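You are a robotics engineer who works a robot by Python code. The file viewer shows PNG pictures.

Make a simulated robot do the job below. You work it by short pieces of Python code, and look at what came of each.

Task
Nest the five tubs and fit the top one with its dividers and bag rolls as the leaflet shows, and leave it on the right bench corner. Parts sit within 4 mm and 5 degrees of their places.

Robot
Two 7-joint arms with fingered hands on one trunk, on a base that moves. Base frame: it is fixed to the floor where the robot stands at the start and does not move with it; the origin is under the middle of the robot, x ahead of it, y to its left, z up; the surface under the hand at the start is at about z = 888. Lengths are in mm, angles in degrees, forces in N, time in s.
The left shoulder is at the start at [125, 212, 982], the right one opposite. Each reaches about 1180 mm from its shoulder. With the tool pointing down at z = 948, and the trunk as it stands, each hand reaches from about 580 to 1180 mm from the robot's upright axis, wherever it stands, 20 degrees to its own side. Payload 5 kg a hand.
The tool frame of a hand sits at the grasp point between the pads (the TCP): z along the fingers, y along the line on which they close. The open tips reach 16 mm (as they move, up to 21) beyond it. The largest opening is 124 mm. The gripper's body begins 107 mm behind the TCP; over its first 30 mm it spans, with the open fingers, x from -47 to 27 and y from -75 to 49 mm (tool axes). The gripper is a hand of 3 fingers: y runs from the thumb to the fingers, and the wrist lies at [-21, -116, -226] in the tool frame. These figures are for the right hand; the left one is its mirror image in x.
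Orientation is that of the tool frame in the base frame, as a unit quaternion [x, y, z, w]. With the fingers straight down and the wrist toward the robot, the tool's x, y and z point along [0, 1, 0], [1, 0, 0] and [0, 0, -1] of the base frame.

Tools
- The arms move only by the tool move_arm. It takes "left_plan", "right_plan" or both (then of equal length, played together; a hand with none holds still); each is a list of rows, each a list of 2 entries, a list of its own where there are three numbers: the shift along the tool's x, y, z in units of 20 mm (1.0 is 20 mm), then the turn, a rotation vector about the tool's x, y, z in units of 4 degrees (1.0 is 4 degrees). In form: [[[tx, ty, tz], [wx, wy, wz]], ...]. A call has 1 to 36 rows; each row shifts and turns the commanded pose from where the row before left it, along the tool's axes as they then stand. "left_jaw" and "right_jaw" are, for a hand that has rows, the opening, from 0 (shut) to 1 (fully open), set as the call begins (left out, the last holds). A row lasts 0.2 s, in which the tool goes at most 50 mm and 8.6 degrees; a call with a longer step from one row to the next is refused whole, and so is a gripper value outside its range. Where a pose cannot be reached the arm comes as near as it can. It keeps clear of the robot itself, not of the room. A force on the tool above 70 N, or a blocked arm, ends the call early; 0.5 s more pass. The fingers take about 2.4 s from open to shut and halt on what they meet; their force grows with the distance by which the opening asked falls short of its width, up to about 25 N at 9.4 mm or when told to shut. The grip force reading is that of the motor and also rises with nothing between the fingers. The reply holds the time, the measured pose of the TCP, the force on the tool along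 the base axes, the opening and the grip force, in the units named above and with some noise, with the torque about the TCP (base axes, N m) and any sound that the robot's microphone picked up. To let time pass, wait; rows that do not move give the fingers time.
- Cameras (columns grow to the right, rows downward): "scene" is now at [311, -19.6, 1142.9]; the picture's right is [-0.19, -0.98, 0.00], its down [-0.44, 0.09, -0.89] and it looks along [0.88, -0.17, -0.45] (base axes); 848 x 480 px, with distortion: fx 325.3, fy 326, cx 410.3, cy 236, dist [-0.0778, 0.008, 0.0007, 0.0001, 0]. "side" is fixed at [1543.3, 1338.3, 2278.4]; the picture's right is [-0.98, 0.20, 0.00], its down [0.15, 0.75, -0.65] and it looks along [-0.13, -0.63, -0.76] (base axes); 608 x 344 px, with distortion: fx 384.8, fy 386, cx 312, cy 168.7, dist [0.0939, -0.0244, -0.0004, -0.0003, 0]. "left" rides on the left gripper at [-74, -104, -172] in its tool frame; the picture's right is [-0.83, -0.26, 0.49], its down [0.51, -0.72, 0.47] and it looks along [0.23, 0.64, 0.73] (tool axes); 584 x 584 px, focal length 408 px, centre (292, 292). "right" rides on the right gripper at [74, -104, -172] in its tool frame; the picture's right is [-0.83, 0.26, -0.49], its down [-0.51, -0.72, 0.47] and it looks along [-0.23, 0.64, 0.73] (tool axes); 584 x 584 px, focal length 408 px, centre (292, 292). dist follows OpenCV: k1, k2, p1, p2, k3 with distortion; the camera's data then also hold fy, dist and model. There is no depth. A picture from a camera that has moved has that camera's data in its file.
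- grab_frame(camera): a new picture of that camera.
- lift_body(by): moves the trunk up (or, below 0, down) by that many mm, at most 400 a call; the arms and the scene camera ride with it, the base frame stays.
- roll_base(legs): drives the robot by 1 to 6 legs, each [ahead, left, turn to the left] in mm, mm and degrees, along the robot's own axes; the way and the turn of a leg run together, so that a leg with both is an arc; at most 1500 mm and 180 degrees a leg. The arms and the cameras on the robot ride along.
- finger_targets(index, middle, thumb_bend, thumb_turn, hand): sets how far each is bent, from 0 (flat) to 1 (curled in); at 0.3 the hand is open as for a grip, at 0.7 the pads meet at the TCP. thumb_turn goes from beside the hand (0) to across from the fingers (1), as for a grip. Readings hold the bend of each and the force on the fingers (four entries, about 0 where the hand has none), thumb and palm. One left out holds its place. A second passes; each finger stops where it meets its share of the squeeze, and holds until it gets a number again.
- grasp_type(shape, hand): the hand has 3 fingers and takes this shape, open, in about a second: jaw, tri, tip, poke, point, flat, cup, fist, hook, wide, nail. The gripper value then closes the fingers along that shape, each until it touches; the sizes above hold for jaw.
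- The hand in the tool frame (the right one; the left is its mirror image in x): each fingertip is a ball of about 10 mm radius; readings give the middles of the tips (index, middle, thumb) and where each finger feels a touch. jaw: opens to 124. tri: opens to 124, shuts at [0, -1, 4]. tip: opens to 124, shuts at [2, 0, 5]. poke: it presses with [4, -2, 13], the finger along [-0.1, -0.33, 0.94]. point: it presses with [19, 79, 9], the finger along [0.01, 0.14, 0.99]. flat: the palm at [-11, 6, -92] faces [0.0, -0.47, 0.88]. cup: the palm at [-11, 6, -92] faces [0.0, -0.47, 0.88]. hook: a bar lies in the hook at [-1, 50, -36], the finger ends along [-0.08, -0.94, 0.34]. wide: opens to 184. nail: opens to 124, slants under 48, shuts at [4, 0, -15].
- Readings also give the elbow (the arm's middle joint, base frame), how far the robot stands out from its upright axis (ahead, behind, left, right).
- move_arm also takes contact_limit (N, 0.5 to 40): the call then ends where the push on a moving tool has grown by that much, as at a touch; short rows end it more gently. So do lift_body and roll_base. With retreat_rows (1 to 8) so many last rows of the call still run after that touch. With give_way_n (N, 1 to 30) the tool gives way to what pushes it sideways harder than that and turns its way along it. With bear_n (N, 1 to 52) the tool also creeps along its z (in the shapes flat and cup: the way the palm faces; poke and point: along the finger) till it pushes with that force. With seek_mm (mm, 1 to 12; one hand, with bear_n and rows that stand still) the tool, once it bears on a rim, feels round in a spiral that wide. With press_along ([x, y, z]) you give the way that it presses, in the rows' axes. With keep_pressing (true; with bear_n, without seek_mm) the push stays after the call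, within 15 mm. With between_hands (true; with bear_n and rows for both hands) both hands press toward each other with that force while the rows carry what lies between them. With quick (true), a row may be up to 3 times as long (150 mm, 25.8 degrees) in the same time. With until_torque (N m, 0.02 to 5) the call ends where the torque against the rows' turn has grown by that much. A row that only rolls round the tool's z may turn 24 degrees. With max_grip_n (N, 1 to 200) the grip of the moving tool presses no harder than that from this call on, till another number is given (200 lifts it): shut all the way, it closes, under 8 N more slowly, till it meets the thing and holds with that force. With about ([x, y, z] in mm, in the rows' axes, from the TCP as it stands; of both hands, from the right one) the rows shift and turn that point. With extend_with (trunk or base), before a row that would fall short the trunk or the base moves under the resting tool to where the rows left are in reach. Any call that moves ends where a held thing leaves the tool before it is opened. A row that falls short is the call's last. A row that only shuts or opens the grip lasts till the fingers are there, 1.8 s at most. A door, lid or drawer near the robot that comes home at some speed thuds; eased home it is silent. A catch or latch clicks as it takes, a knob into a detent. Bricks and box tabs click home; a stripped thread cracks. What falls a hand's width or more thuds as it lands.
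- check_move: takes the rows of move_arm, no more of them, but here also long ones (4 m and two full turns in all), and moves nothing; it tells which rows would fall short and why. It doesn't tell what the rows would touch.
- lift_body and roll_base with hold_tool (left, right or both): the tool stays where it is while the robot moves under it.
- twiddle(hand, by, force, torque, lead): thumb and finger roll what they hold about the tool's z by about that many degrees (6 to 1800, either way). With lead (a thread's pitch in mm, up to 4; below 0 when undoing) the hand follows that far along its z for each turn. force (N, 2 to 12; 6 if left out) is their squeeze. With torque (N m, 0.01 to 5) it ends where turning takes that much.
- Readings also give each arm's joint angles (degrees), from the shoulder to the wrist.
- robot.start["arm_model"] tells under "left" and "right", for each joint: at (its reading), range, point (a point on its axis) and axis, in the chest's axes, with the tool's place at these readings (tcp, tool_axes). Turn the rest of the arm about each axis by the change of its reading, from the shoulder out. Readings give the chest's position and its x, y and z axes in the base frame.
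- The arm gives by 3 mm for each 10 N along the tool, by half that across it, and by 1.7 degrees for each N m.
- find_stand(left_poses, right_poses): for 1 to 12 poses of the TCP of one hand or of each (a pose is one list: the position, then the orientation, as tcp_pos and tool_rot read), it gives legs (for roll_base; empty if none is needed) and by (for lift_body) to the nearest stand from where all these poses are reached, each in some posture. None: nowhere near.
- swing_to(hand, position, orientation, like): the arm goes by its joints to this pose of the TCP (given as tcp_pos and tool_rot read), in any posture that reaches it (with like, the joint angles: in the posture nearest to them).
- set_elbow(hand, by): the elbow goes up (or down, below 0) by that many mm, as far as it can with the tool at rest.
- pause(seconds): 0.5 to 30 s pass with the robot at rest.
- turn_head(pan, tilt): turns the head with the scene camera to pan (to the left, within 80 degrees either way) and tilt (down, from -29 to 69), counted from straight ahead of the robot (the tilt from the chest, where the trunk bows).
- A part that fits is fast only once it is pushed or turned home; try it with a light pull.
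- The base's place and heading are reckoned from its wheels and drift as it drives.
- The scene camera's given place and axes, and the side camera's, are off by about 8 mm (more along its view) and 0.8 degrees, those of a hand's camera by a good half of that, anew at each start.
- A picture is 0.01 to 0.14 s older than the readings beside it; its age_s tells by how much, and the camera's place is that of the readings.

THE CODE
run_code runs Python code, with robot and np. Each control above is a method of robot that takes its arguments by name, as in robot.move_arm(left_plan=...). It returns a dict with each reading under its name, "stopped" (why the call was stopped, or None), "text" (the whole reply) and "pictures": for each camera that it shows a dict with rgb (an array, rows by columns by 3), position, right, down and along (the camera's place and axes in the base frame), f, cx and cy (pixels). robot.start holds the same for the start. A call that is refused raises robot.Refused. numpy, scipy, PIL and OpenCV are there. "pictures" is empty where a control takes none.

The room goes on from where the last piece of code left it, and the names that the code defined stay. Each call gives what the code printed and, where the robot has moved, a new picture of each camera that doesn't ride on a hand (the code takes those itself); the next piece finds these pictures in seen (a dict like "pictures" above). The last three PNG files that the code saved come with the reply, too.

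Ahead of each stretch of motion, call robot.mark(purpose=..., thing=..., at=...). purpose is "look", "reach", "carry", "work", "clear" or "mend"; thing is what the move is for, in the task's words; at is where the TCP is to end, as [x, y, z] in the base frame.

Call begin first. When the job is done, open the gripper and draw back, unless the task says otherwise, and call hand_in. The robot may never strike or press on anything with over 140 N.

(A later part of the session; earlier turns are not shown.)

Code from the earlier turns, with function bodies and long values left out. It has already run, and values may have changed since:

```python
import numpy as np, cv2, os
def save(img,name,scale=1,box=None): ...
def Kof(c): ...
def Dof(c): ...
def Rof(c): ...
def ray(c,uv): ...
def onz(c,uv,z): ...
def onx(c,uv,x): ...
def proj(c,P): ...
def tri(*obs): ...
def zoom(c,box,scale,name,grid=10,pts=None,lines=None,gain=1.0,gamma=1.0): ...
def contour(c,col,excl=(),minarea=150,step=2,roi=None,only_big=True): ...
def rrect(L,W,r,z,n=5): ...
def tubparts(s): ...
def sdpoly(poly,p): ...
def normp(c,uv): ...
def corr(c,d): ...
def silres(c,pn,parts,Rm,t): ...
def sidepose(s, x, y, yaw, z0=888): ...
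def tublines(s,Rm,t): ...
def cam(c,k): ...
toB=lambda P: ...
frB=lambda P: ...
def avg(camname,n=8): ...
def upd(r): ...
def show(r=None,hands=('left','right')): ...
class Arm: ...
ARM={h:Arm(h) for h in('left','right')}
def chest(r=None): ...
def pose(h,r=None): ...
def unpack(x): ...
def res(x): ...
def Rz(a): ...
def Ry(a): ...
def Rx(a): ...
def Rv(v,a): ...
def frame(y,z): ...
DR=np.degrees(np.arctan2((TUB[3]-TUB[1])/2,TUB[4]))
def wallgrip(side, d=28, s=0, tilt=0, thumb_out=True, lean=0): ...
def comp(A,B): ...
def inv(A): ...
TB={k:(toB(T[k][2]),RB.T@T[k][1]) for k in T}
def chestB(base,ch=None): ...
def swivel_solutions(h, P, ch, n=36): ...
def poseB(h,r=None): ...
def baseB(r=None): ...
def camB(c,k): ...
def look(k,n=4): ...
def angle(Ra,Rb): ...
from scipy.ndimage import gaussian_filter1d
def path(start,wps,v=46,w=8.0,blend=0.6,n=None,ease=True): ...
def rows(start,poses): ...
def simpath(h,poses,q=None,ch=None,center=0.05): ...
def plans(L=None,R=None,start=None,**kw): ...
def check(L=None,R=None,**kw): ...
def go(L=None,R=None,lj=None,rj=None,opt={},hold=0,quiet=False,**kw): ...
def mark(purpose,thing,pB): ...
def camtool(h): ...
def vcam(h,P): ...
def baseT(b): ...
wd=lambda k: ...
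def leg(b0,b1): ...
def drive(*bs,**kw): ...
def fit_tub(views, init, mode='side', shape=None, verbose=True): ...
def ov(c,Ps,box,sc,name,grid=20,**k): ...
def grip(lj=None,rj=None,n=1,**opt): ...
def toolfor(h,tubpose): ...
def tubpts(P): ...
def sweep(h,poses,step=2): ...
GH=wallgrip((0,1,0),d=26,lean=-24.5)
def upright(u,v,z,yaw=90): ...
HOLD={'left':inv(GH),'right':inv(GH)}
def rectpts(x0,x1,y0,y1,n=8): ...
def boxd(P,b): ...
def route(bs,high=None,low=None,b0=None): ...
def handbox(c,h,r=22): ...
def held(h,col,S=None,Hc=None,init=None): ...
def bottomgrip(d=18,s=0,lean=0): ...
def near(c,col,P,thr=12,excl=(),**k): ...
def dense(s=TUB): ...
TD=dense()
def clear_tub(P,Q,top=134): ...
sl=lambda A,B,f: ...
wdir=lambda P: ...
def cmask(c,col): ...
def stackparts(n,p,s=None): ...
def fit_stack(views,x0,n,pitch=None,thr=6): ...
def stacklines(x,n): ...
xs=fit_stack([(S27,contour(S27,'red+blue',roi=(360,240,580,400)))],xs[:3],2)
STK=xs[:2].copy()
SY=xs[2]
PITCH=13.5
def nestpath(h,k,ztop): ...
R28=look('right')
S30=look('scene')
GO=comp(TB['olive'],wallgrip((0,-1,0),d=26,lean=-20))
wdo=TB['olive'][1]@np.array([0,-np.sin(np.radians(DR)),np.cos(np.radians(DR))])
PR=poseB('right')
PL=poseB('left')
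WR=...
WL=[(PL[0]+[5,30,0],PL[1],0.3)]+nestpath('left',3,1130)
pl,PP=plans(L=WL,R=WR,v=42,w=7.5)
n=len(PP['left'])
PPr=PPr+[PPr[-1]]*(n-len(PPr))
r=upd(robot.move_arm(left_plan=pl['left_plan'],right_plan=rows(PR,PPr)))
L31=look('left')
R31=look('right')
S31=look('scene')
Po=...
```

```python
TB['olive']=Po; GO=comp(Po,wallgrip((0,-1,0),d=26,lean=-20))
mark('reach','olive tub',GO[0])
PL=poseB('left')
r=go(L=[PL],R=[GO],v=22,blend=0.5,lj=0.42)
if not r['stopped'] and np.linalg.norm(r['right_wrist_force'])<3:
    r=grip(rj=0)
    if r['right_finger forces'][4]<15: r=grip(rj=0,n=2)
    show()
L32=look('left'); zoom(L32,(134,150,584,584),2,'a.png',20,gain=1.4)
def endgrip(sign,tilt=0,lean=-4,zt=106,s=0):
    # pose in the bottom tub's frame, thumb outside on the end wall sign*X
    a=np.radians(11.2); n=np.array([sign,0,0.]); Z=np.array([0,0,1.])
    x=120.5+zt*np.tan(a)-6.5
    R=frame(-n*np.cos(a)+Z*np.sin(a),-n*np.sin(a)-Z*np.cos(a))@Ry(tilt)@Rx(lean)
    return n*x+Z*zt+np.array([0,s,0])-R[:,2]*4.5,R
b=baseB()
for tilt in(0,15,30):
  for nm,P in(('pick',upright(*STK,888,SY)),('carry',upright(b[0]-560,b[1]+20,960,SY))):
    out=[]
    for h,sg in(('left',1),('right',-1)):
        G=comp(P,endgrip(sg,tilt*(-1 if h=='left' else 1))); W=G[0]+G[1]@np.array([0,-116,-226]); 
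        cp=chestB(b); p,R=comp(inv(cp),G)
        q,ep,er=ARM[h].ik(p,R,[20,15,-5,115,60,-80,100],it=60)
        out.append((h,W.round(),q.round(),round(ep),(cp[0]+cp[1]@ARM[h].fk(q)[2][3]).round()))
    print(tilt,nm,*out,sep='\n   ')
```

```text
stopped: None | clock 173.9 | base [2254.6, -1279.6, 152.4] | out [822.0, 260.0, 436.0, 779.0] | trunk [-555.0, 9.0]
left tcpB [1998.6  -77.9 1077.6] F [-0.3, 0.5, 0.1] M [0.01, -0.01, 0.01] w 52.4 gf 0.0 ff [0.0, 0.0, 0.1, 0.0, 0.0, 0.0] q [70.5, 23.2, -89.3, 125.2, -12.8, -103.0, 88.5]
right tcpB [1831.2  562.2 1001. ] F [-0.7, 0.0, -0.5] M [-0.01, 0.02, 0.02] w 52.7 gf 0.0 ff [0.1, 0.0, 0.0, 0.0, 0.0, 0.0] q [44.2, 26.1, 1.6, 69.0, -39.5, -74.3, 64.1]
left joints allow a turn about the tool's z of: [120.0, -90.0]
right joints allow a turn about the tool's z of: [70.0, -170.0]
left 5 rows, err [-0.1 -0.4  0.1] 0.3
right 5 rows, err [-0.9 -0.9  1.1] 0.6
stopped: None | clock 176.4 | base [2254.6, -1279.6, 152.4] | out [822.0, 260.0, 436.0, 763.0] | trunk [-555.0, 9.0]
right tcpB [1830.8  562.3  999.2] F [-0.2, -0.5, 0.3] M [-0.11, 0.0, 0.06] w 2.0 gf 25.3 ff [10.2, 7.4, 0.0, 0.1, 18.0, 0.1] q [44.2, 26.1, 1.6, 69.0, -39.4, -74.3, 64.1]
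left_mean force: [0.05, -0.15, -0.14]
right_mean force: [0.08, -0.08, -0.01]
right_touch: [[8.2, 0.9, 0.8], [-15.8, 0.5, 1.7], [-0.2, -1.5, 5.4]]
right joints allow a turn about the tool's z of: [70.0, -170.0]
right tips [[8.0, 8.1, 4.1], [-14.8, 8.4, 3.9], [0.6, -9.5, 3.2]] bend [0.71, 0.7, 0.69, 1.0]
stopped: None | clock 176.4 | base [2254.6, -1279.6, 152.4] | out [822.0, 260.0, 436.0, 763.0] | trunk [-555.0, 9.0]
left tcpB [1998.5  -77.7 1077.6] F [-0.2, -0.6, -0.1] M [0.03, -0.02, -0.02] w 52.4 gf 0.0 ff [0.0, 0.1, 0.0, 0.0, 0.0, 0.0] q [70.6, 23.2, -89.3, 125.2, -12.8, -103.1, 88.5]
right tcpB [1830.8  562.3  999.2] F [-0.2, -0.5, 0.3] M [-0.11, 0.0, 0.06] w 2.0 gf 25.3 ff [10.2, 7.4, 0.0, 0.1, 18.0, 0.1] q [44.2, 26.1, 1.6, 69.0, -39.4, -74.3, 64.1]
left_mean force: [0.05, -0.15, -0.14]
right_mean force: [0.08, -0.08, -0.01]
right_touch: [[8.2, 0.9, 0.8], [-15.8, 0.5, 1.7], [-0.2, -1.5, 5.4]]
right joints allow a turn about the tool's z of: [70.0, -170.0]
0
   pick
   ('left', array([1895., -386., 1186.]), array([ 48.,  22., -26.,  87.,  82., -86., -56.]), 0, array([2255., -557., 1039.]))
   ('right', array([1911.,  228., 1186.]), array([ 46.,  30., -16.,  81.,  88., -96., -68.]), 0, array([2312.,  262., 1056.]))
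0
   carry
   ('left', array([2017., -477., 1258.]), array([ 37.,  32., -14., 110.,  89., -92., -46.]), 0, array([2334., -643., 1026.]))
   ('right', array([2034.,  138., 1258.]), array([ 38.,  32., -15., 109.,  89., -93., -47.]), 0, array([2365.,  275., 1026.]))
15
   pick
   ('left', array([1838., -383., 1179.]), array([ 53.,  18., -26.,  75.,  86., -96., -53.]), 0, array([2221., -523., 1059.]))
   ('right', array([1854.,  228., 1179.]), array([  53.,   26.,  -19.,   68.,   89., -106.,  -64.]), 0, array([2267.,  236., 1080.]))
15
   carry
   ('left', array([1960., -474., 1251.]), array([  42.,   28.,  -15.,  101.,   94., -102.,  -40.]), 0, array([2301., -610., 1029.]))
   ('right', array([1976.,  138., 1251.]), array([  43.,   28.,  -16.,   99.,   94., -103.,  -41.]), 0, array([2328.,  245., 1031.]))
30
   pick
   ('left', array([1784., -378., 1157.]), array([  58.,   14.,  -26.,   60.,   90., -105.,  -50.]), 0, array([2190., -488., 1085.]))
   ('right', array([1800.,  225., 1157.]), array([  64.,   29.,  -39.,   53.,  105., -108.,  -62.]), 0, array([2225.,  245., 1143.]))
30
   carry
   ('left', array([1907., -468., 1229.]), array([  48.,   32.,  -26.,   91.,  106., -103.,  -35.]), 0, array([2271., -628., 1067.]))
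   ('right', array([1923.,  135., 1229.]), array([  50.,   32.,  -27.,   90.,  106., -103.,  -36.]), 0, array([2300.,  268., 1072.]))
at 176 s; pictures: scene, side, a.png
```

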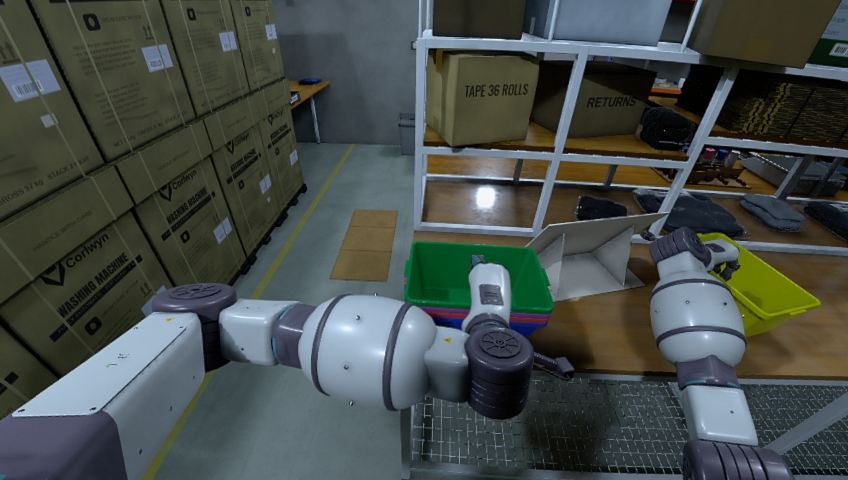

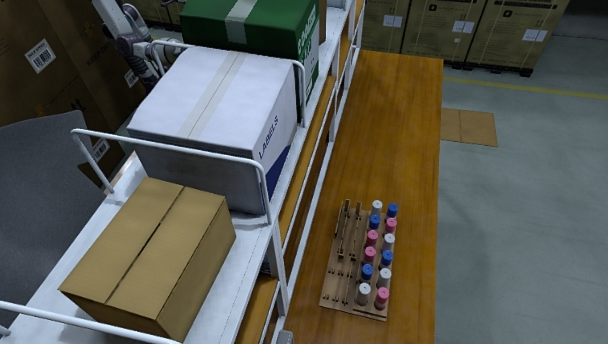

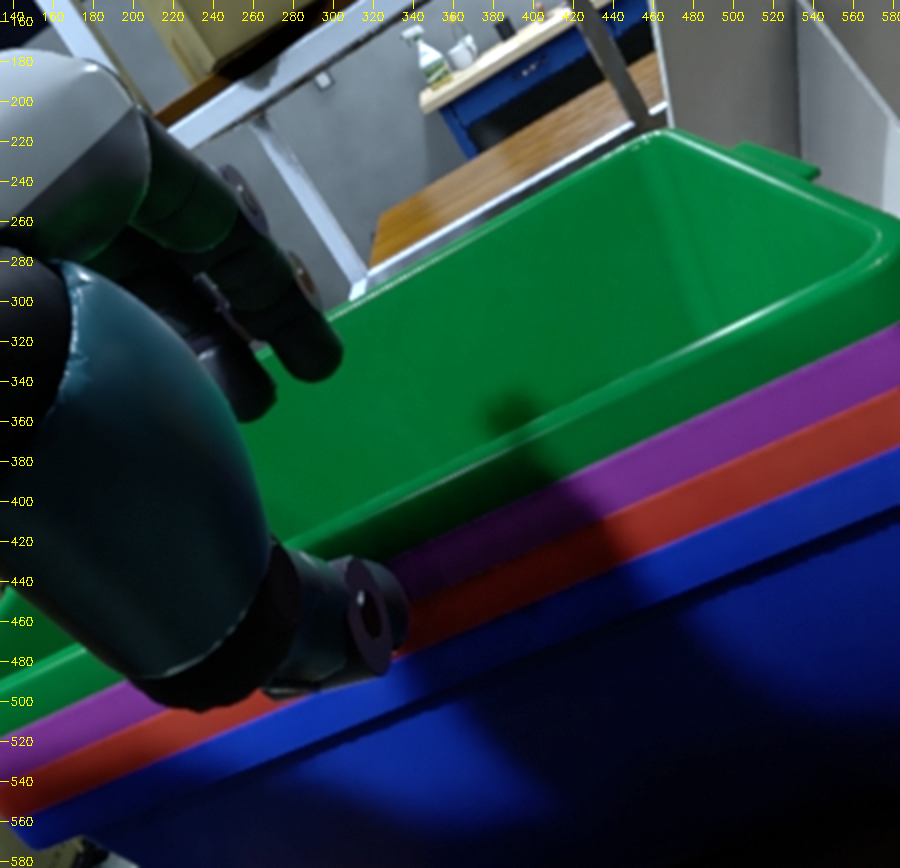

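```python
HOLD['right']=inv(GH); PR=poseB('right'); PL=poseB('left')
S33=look('scene'); xs=fit_stack([(S33,contour(S33,'red+blue+mag+green',[(440,258,520,360)],roi=(390,230,570,350)))],[*STK,SY],4,pitch=13.5)
NP=nestpath('right',4,1140)
WR=[(PR[0]+[10,5,50],PR[1]@Rx(-4),0.7),(np.array([1910,560,1190.]),Rz(20)@PR[1]@Rx(-4)),(np.array([1985,330,1258.]),sl(PR[1]@Rx(-4),NP[0][1],.8))]+NP
EL=comp(upright(*STK,888,SY),endgrip(1))
WL=[(PL[0]+[8,0,60],PL[1]),(np.array([1960,-230,1190.]),sl(PL[1],EL[1],.5)),(EL[0]+[0,-125,170],EL[1])]
PP=check(L=WL,R=WR,v=42,w=7)
LF=np.concatenate([np.linspace(a,b,30) for a,b in(([1790,103,1120],[1703,462,1120]),([1790,103,1120],[1665,72,890]),([1703,462,1120],[1572,430,890]),([1700,410,1060],[1755,415,890]))])
for P,Q in list(zip(PP['right'],PP['left']))[::2]:
    Tt=comp(P,HOLD['right']); X=TD@Tt[1].T+Tt[0]; print(P[0],'leaf',np.linalg.norm(X[:,None]-LF[None],axis=2).min().round(),'zmin',X[:,2].min().round(),'vmin',X[:,1].min().round(),Q[0])
```

```text
stack [1906.5  -79.7  -91.7   13.5] res 0.3 144
27 rows: every row is in reach
left fingertips at the last pose, as now bent (base frame): [[1594.0, -1094.0, 1175.0], [1573.0, -1083.0, 1175.0], [1555.0, -1153.0, 1157.0]]
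right fingertips at the last pose, as now bent (base frame): [[1761.0, -935.0, 1091.0], [1772.0, -913.0, 1090.0], [1779.0, -934.0, 1081.0]]
[1834.   563.8 1014.8] leaf 83.0 zmin 894.0 vmin 527.0 [2000.   -77.7 1088.6]
[1854.7  565.7 1077.1] leaf 64.0 zmin 964.0 vmin 520.0 [2003.8  -80.8 1125.2]
[1891.2  561.9 1151.7] leaf 74.0 zmin 1039.0 vmin 492.0 [1999.6 -100.1 1145.2]
[1922.2  522.5 1200.9] leaf 93.0 zmin 1089.0 vmin 428.0 [1991.5 -126.8 1154.5]
[1947.1  446.3 1223.6] leaf 39.0 zmin 1112.0 vmin 328.0 [1983.4 -153.4 1163.7]
[1972.   369.9 1246.2] leaf 44.0 zmin 1135.0 vmin 233.0 [1975.2 -180.1 1172.9]
[1986.1  290.2 1257.3] leaf 45.0 zmin 1146.0 vmin 145.0 [1967.1 -206.8 1182. ]
[1988.5  207.  1256.1] leaf 33.0 zmin 1145.0 vmin 60.0 [1958.3 -231.6 1187.8]
[1991.   123.7 1254.8] leaf 39.0 zmin 1144.0 vmin -25.0 [1948.  -251.9 1185.7]
[1993.4   40.5 1253.5] leaf 50.0 zmin 1143.0 vmin -110.0 [1937.5 -271.2 1181.9]
[1995.7  -42.5 1252.1] leaf 58.0 zmin 1141.0 vmin -194.0 [1926.9 -290.5 1178.1]
[1996.9  -81.5 1207.6] leaf 71.0 zmin 1097.0 vmin -234.0 [1916.3 -309.8 1174.3]
[1996.9  -81.5 1131.9] leaf 44.0 zmin 1021.0 vmin -234.0 [1906.  -328.7 1170.6]
[1996.9  -81.5 1093. ] leaf 39.0 zmin 982.0 vmin -234.0 [1899.7 -340.2 1168.3]
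at 176 s; pictures: scene, side
```

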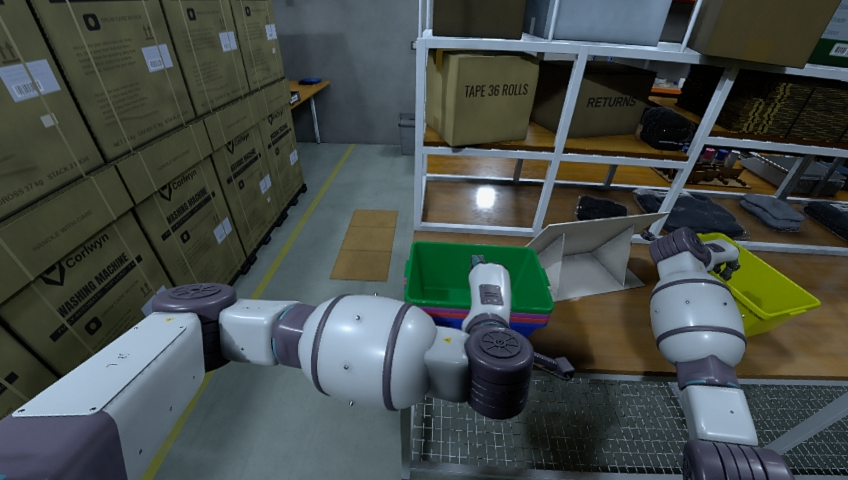

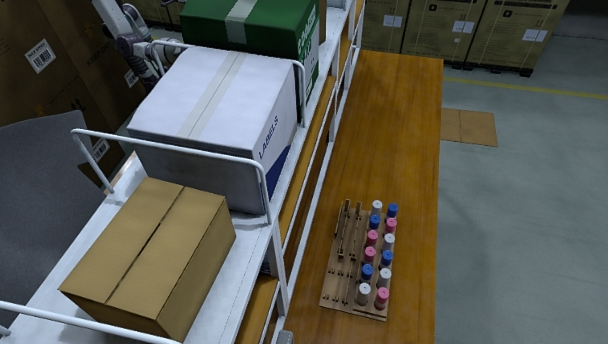

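```python
STK=np.array([1904.5,-79.5]); SY=-91.6
NP=nestpath('right',4,1140)
WR=[(PR[0]+[10,5,50],PR[1]@Rx(-4),0.7),(np.array([1915,560,1200.]),Rz(20)@PR[1]@Rx(-4)),(np.array([1988,330,1265.]),sl(PR[1]@Rx(-4),NP[0][1],.8)),NP[0]]
WL=[(PL[0]+[8,0,60],PL[1]),(np.array([1960,-240,1190.]),sl(PL[1],EL[1],.5)),(EL[0]+[0,-135,160],EL[1])]
mark('carry','olive tub',NP[-1][0])
r=go(L=WL,R=WR,v=42,w=7,lj=0.62)
P=held('right','olive')
if not r['stopped'] and P[1][2,2]>0.99:
    NP=nestpath('right',4,1110); r=go(R=NP[1:],v=32)
    R34=look('right'); zoom(R34,(0,150,450,584),2,'b.png',20,gain=1.4)
    if not r['stopped'] and abs(r['right_wrist_force'][2]+2.4)<3.5:
        mark('clear','olive tub',NP[-1][0]); r=grip(rj=0.42)
        R35=look('right'); zoom(R35,(0,150,450,584),2,'c.png',20,gain=1.4)
        L35=look('left'); zoom(L35,(0,0,584,584),2,'a.png',20,gain=1.4)
```

```text
stopped: None | clock 182.1 | base [2254.6, -1279.6, 152.4] | out [762.0, 260.0, 664.0, 438.0] | trunk [-555.0, 9.0]
left tcpB [1899.1 -348.3 1160.8] F [0.3, -0.3, 0.6] M [-0.01, -0.02, 0.03] w 75.2 gf 0.0 ff [0.0, 0.0, 0.1, 0.1, 0.1, 0.1] q [93.6, 54.7, -85.1, 89.6, 133.3, -62.7, -66.2]
right tcpB [2000.8  -83.9 1248.5] F [0.3, -0.5, -1.2] M [-0.13, -0.16, 0.01] w 0.2 gf 25.4 ff [14.8, 8.1, 0.0, 0.0, 23.2, 0.1] q [42.4, 19.1, -29.7, 141.8, -4.7, -99.0, 33.3]
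right_touch: [[7.8, 2.2, 0.8], [-16.0, 0.4, 1.4], [-1.1, -2.5, 6.3]]
left joints allow a turn about the tool's z of: [120.0, -230.0]
right joints allow a turn about the tool's z of: [80.0, -280.0]
left 23 rows, err [-0.5  1.9  2.5] 0.4
right 23 rows, err [ 2.7 -1.8 -3.2] 0.3
fit [ 7.4  2.5 -4.  -0.9 -2.6 -1.3] med res 1.17 n 847
olive origin [1914.4  -78.3 1133. ] up [-0.  0.  1.] yaw -92.8 grip in tub [  2.3  91.5 111.6]
stopped: None | clock 184.0 | base [2254.6, -1279.6, 152.4] | out [762.0, 260.0, 664.0, 498.0] | trunk [-555.0, 9.0]
right tcpB [1998.1  -81.4 1093.4] F [-1.1, -0.4, -1.9] M [-0.08, -0.24, 0.0] w 0.1 gf 25.5 ff [15.0, 8.1, 0.1, 0.0, 23.7, 0.1] q [22.8, 26.6, -34.1, 137.0, -17.6, -73.8, 42.2]
right_touch: [[8.6, 1.9, 1.4], [-14.9, 1.1, 1.8], [-0.2, -2.9, 6.1]]
right joints allow a turn about the tool's z of: [110.0, -310.0]
right 7 rows, err [2.2 2.9 0.4] 0.3
stopped: None | clock 185.7 | base [2254.6, -1279.6, 152.4] | out [762.0, 260.0, 664.0, 498.0] | trunk [-555.0, 9.0]
right tcpB [1997.3  -81.5 1093. ] F [-0.7, -0.6, 0.5] M [0.02, -0.01, -0.01] w 51.7 gf 0.0 ff [0.1, 0.0, 0.0, 0.0, 0.0, 0.0] q [22.9, 26.6, -34.0, 137.1, -17.3, -74.0, 42.1]
left_mean force: [0.13, -0.01, 0.09]
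right_mean force: [-0.17, 0.29, -1.33]
right joints allow a turn about the tool's z of: [110.0, -310.0]
right tips [[7.7, 36.9, 4.5], [-15.0, 35.0, 4.8], [-0.2, -38.1, 3.7]] bend [0.53, 0.53, 0.54, 1.0]
at 186 s; pictures: scene, side, b.png, c.png, a.png
```

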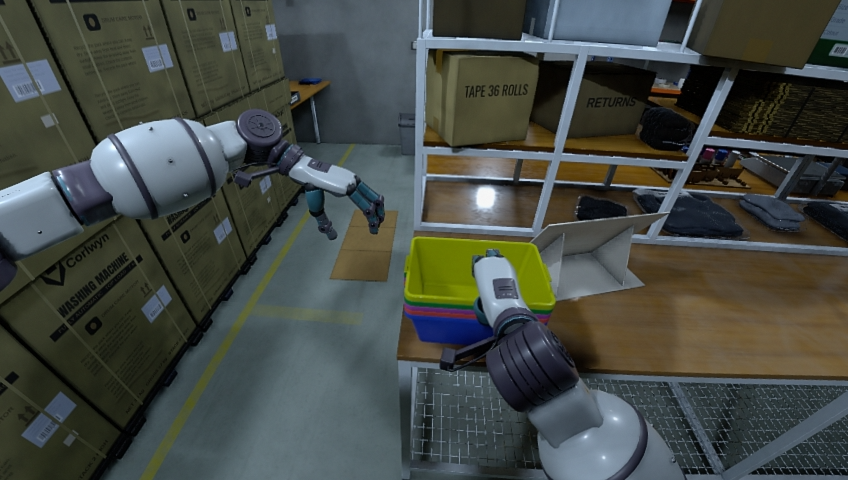

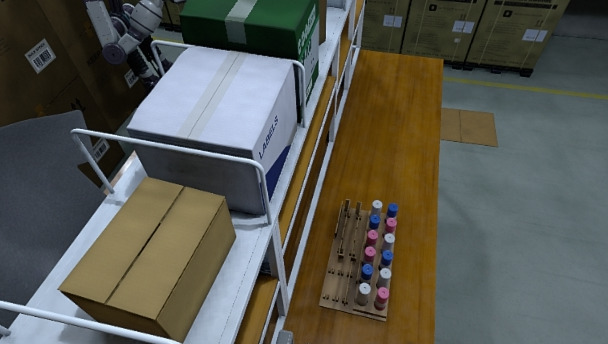

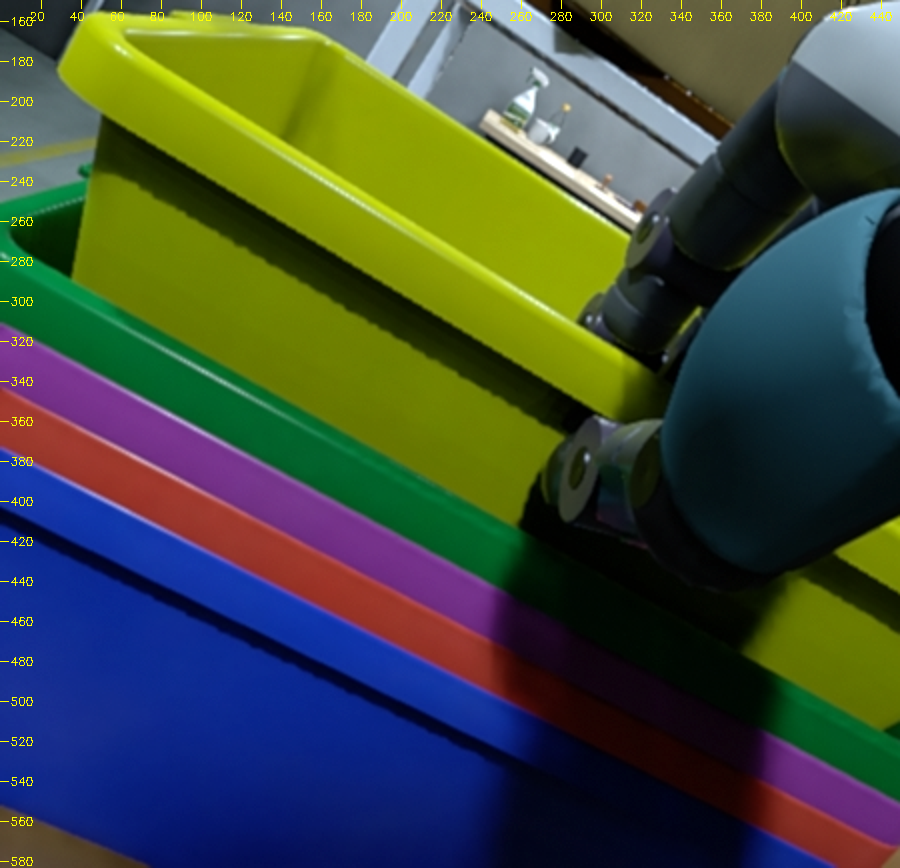

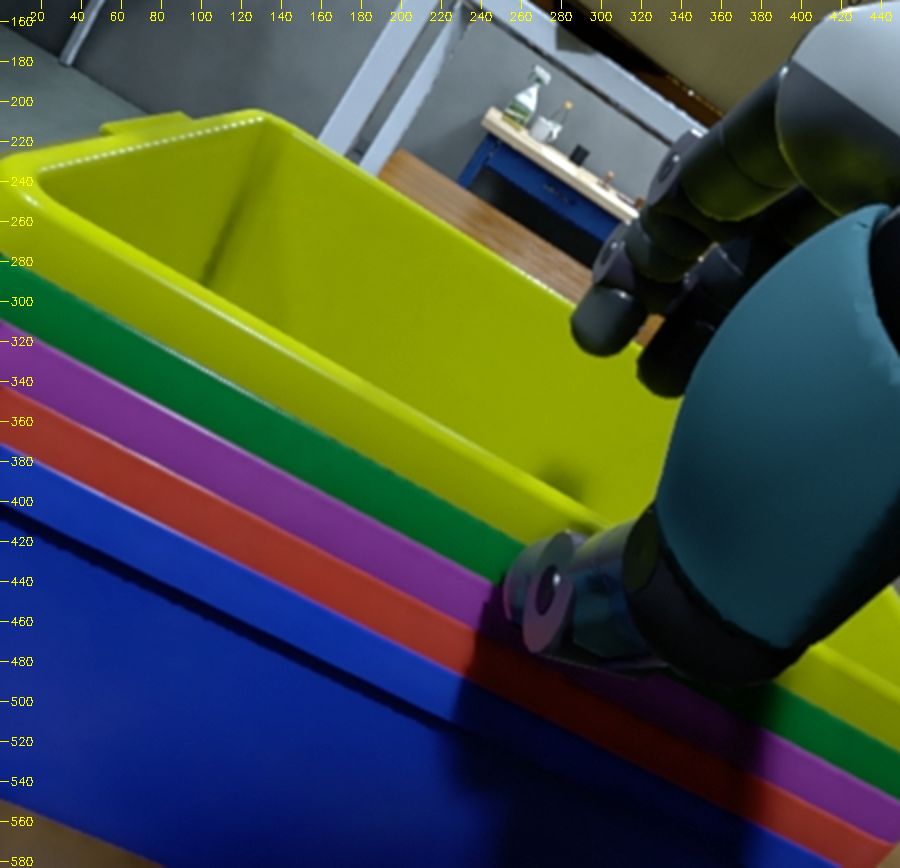

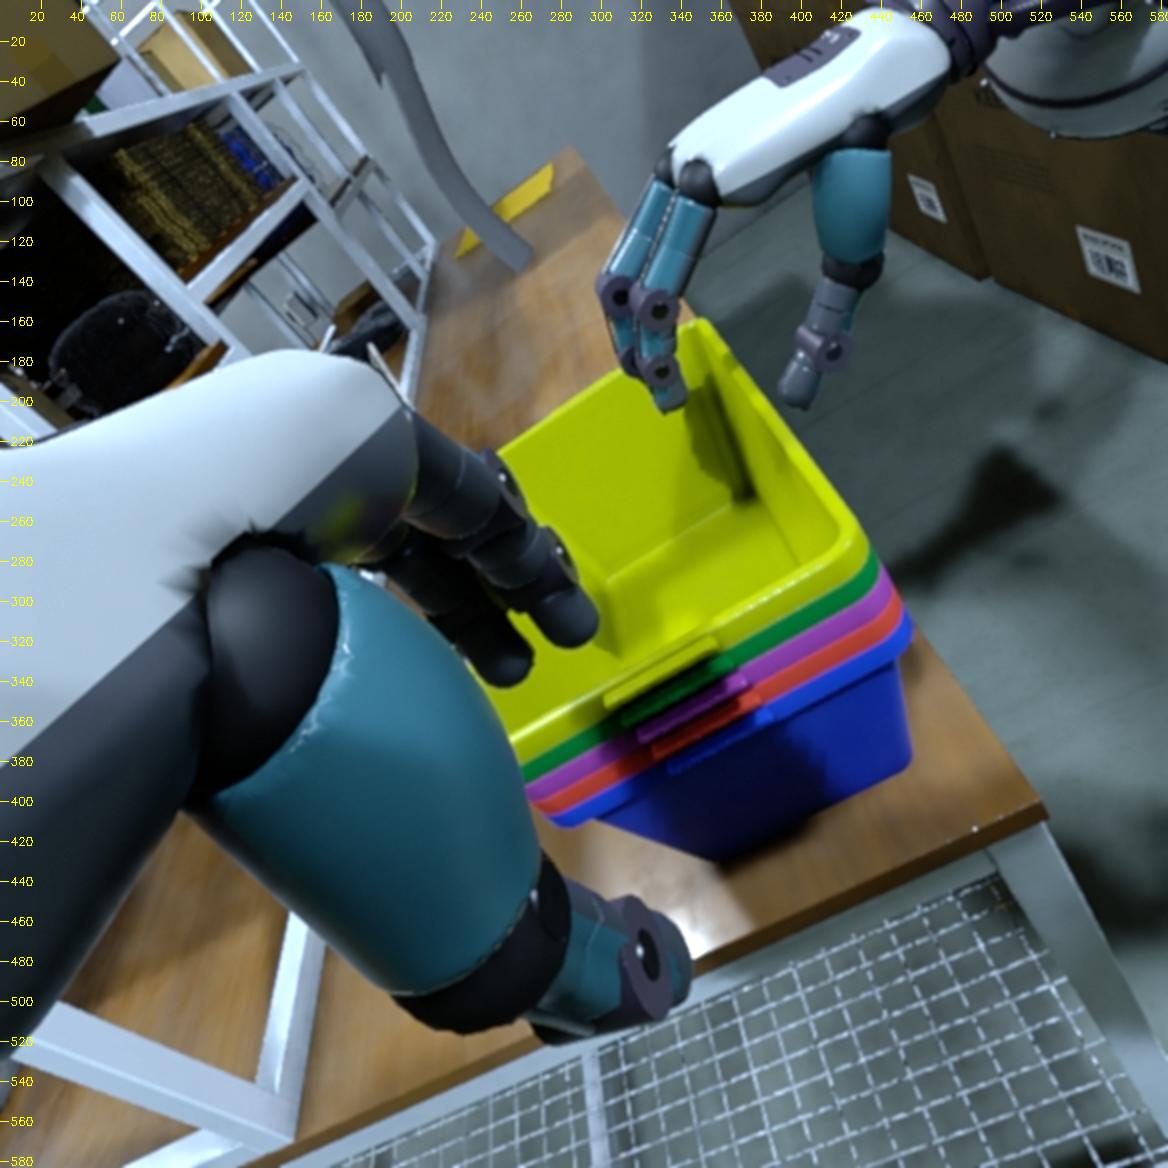

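```python
zoom(L35,(240,240,470,440),6,'a.png',10,gain=1.2)
S36=look('scene')
xs=fit_stack([(S36,contour(S36,'red+blue+mag+green+olive',[(440,245,540,360)],roi=(390,225,570,350))),(L35,contour(L35,'red+blue+mag+green+olive',[(230,150,350,370),(295,330,345,390)],roi=(230,150,470,440)))],[*STK,SY],5)
Ps=upright(xs[0],xs[1],888,xs[2])
def onplane(c,uv,P,axis,val):
    d=ray(c,uv)@P[1]; o=(c['position']-P[0])@P[1]; return o+d*((val-o[axis])/d[...,axis])[...,None]
Pt=poseB('right')
print('hand',onplane(L35,[(331,200),(330,185),(329,154),(346,91),(360,102),(385,90),(405,78),(407,110),(399,194),(416,176),(426,135)],Pt,0,10))
zoom(L35,(240,130,470,440),4,'b.png',10,lines=[proj(L35,L) for L in stacklines(xs,5)])
```

```text
stack [1904.8  -76.2  -92.2   12.5] res 0.61 364
hand [[  10.    41.1    6.9]
 [  10.    44.1   -9.4]
 [  10.    49.   -41. ]
 [  10.    39.8  -98.2]
 [  10.    25.   -89.5]
 [  10.     2.7 -100.7]
 [  10.   -14.5 -111.5]
 [  10.   -22.8  -84.5]
 [  10.   -33.5   -0.6]
 [  10.   -48.   -20.6]
 [  10.   -48.2  -62.2]]
at 186 s; pictures: a.png, b.png
```

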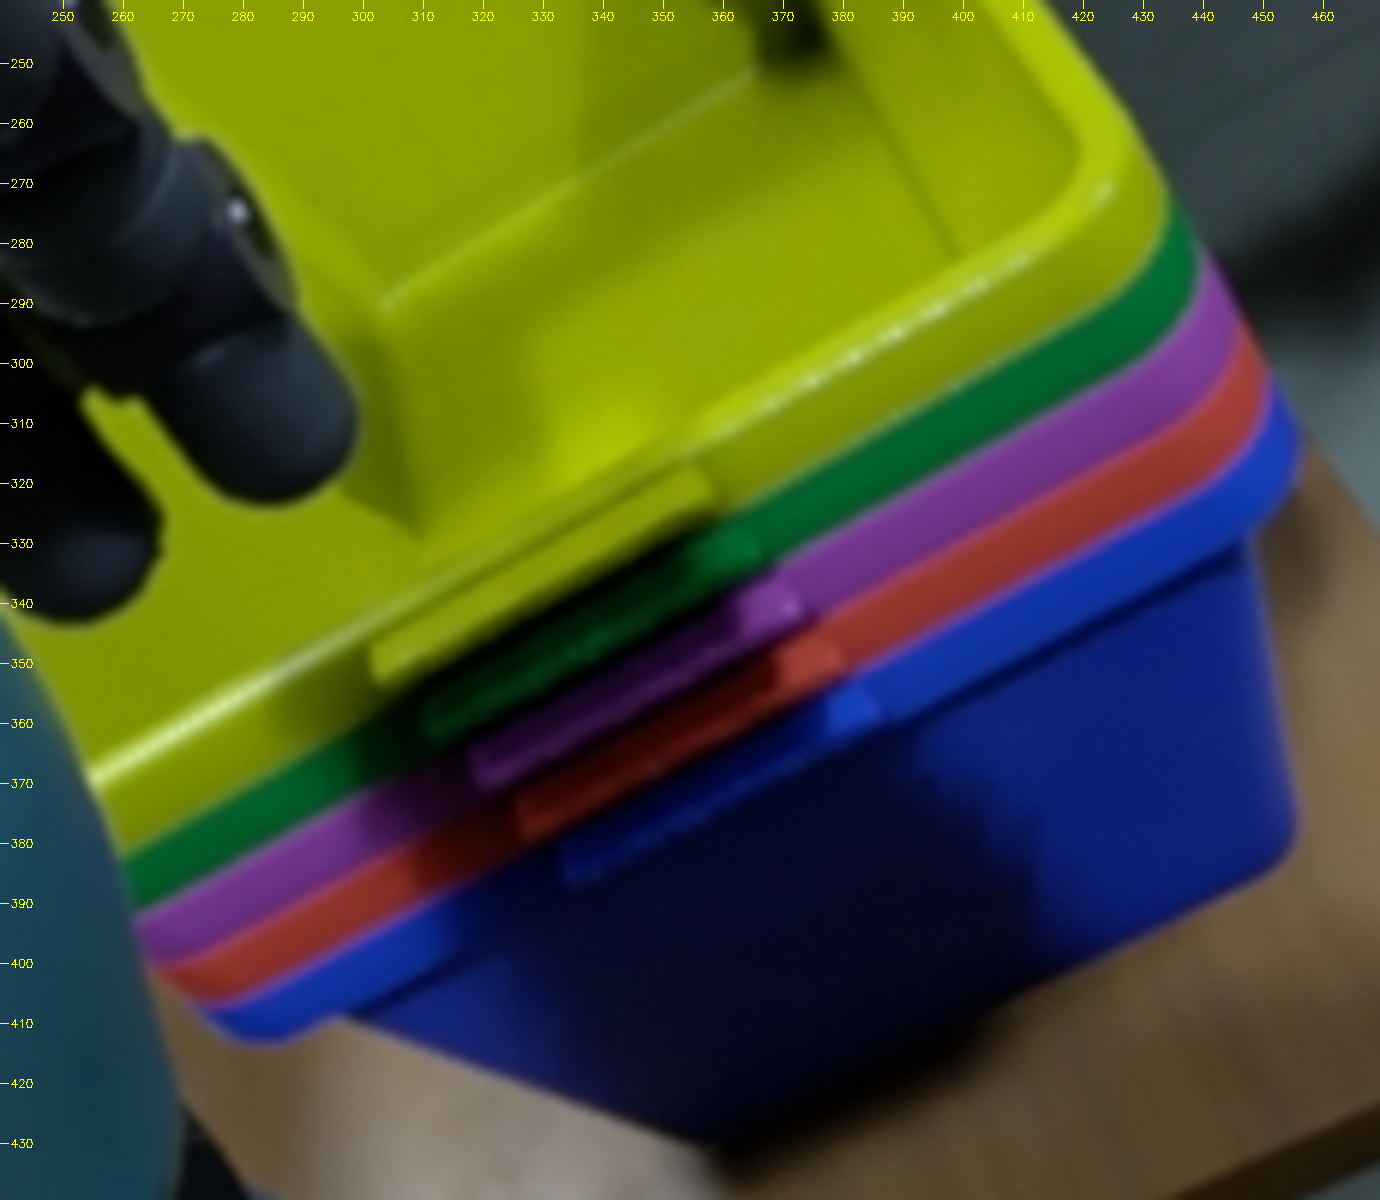

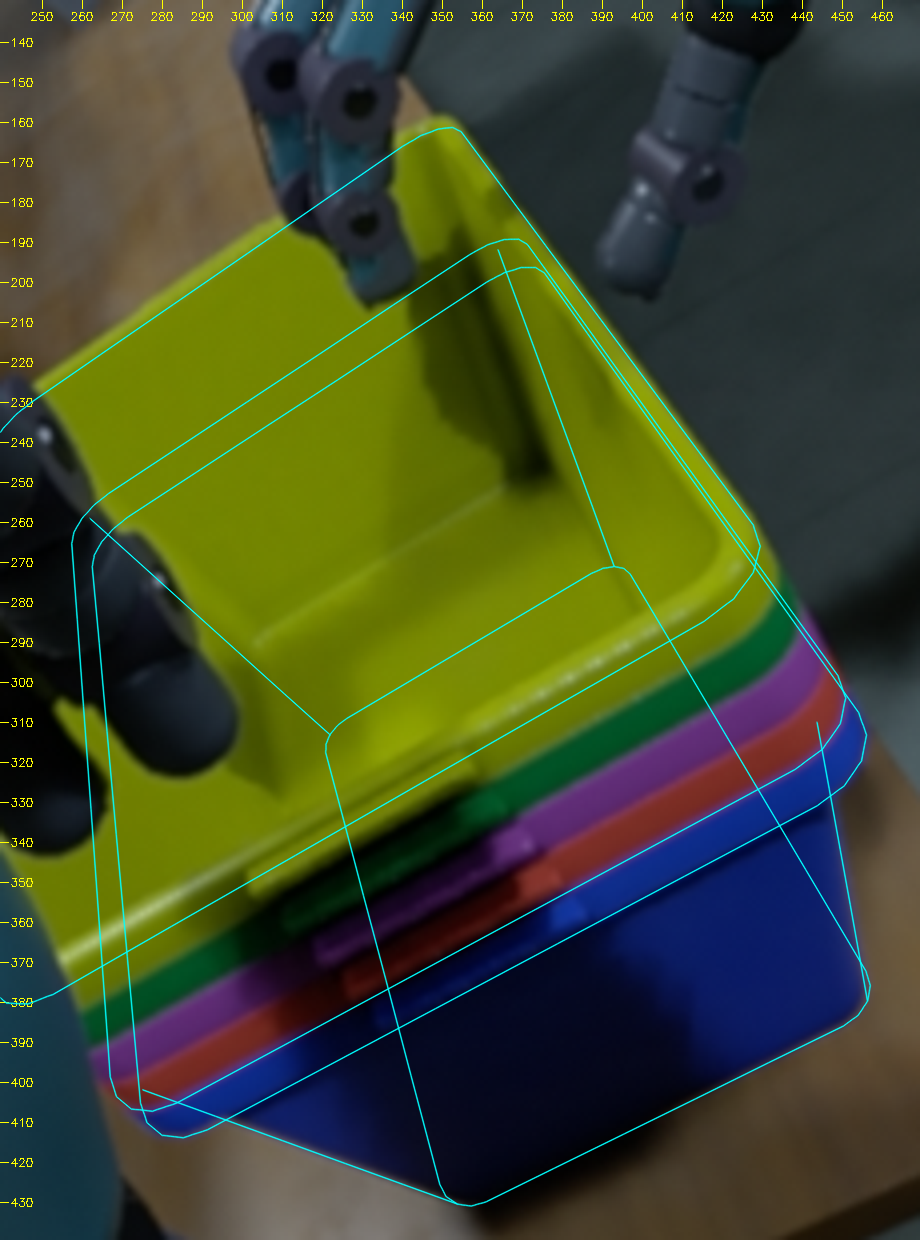

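```python
def ortho(c,P,axis,val,a_rng,b_rng,res=4):
    ax=[i for i in range(3) if i!=axis]
    A=np.arange(a_rng[0],a_rng[1],1/res*np.sign(a_rng[1]-a_rng[0])); B=np.arange(b_rng[0],b_rng[1],1/res*np.sign(b_rng[1]-b_rng[0]))
    G=np.zeros((len(B),len(A),3)); G[...,axis]=val; G[...,ax[0]]=A[None]; G[...,ax[1]]=B[:,None]
    uv=proj(c,G.reshape(-1,3)@P[1].T+P[0]).reshape(len(B),len(A),2).astype(np.float32)
    return cv2.remap(c['rgb'],uv[...,0],uv[...,1],cv2.INTER_CUBIC),A,B
im,A,B=ortho(L35,Ps,0,152.5,(-110,110),(210,90))
col=im[:,(A>55)&(A<80)].astype(float).mean(1); g=np.linalg.norm(np.gradient(gaussian_filter1d(col,2,axis=0),axis=0),axis=1)
from scipy.signal import find_peaks
print(B[find_peaks(g,height=1.2)[0]])
im2,A2,B2=ortho(R35,Ps,1,102.5,(160,-160),(210,90))
col=im2[:,(A2>70)&(A2<110)].astype(float).mean(1); g=np.linalg.norm(np.gradient(gaussian_filter1d(col,2,axis=0),axis=0),axis=1); print(B2[find_peaks(g,height=1.5)[0]])
save(im,'a.png',1.5); save(im2,'b.png')
print(onplane(L35,[(302,352),(358,324),(334,387),(386,361)],Ps,0,162))
```

```text
[193.8 190.2 187.5 174.  162.2 148.  135.  120.2 116.5]
[191.5 188.8 187.2 175.  173.5 161.  159.8 147.2 146.  133.5 132.2 119.  114.8]
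[[162.  -26.2 190.1]
 [162.   27.5 186.3]
 [162.  -27.4 133.4]
 [162.   26.8 131.5]]
at 186 s; pictures: a.png, b.png
```

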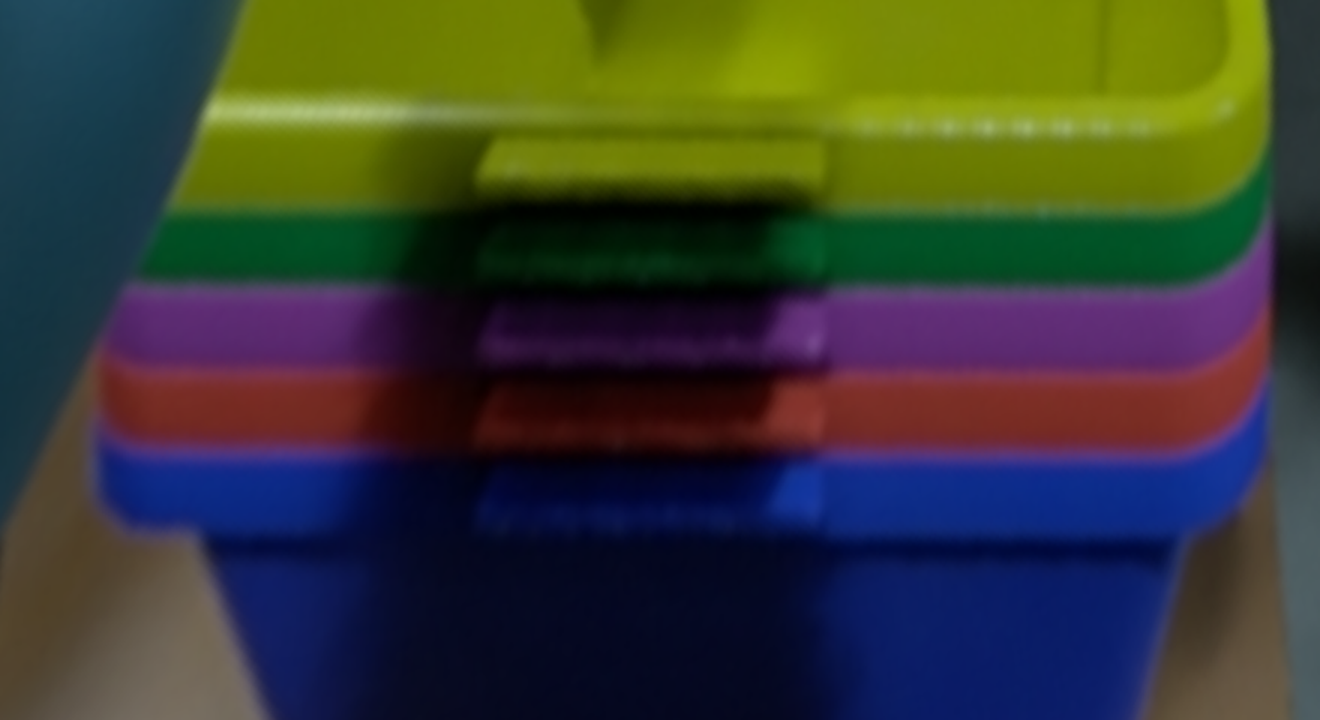

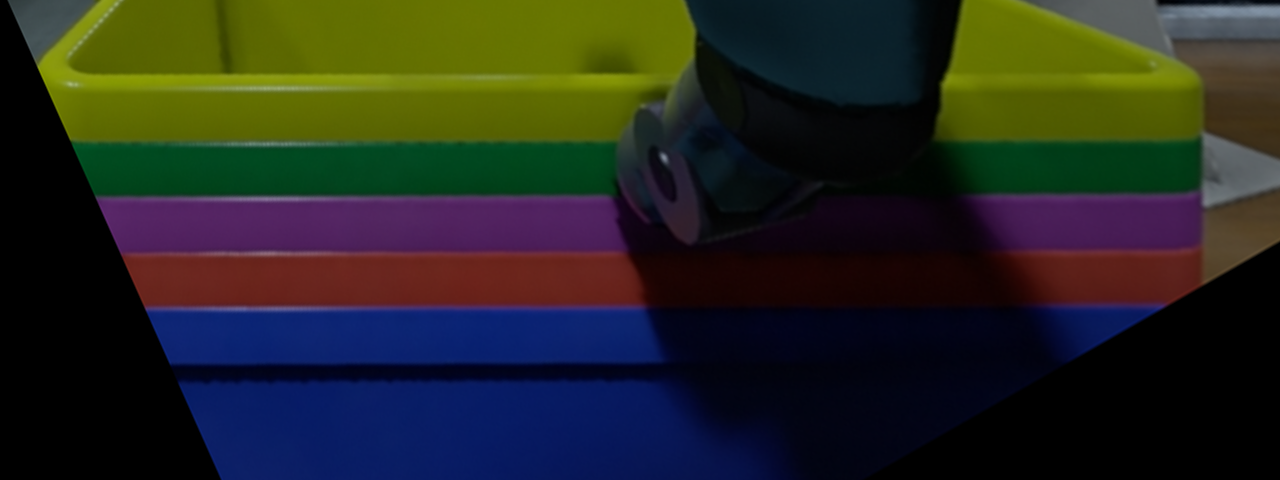

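```python
PITCH=13.9
xs=fit_stack([(S36,contour(S36,'red+blue+mag+green+olive',[(440,245,540,360)],roi=(390,225,570,350))),(L35,contour(L35,'red+blue+mag+green+olive',[(230,150,350,370),(295,330,345,390)],roi=(230,150,470,440)))],[*STK,SY],5,pitch=13.9)
Ps=upright(xs[0],xs[1]-1,888,xs[2])
EG={'left':endgrip(1,lean=-7,zt=104),'right':endgrip(-1,lean=-7,zt=104)}
EL=comp(Ps,EG['left']); ER=comp(Ps,EG['right'])
upL=Ps[1]@np.array([np.sin(np.radians(9)),0,np.cos(np.radians(9))]); upR=Ps[1]@np.array([-np.sin(np.radians(9)),0,np.cos(np.radians(9))])
PR=poseB('right')
WR=[(PR[0]+[6,0,55],PR[1]),(np.array([1950,30,1160.]),sl(PR[1],ER[1],.6)),(ER[0]+upR*125,ER[1])]
WL=[(EL[0]+upL*125,EL[1])]
PP=check(L=WL+[EL],R=WR+[ER]); print(EL[0],ER[0])
mark('reach','nested tubs',ER[0])
r=go(L=WL,R=WR,rj=0.62)
L37=look('left'); R37=look('right'); S37=look('scene')
xs=fit_stack([(S37,contour(S37,'red+blue+mag+green+olive',roi=(390,225,570,350))),(L37,contour(L37,'red+blue+mag+green+olive',[(130,260,350,540)])),(R37,contour(R37,'red+blue+mag+green+olive',[(234,260,454,540)]))],xs[:3],5,pitch=13.9,thr=3)
zoom(L37,(100,100,584,584),2,'a.png',20,lines=[proj(L37,L) for L in stacklines(xs,5)]); zoom(R37,(0,100,484,584),2,'b.png',20,lines=[proj(R37,L) for L in stacklines(xs,5)])
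```

```text
stack [1904.6  -76.2  -92.2   13.9] res 1.05 364
17 rows: every row is in reach
left fingertips at the last pose, as now bent (base frame): [[1653.0, -970.0, 1007.0], [1632.0, -959.0, 1007.0], [1603.0, -1049.0, 978.0]]
right fingertips at the last pose, as now bent (base frame): [[1741.0, -803.0, 1003.0], [1721.0, -791.0, 1002.0], [1766.0, -736.0, 981.0]]
[1899.4 -213.1  996.3] [1909.7   58.7  996.3]
stopped: None | clock 189.6 | base [2254.6, -1279.6, 152.4] | out [775.0, 260.0, 616.0, 631.0] | trunk [-555.0, 9.0]
left tcpB [1897.4 -235.2 1120.6] F [-0.8, 0.2, 0.0] M [0.02, 0.01, -0.01] w 75.2 gf 0.3 ff [0.0, 0.0, 0.0, 0.0, 0.1, 0.1] q [90.5, 46.2, -86.3, 89.8, 131.7, -54.0, -64.0]
right tcpB [1910.    76.4 1118.3] F [0.0, 0.5, 0.6] M [0.01, 0.0, -0.04] w 74.5 gf 0.1 ff [0.0, 0.0, 0.0, 0.0, 0.0, 0.0] q [59.5, 45.4, -35.2, 84.2, 110.1, -85.0, -62.9]
left joints allow a turn about the tool's z of: [130.0, -40.0]
right joints allow a turn about the tool's z of: [220.0, -120.0]
left 14 rows, err [-1.3 -2.5  0.9] 0.1
right 14 rows, err [-0.5 -1.8 -1.4] 0.1
stack [1906.1  -75.7  -93.    13.5] res 1.17 591
at 190 s; pictures: scene, side, a.png, b.png
```

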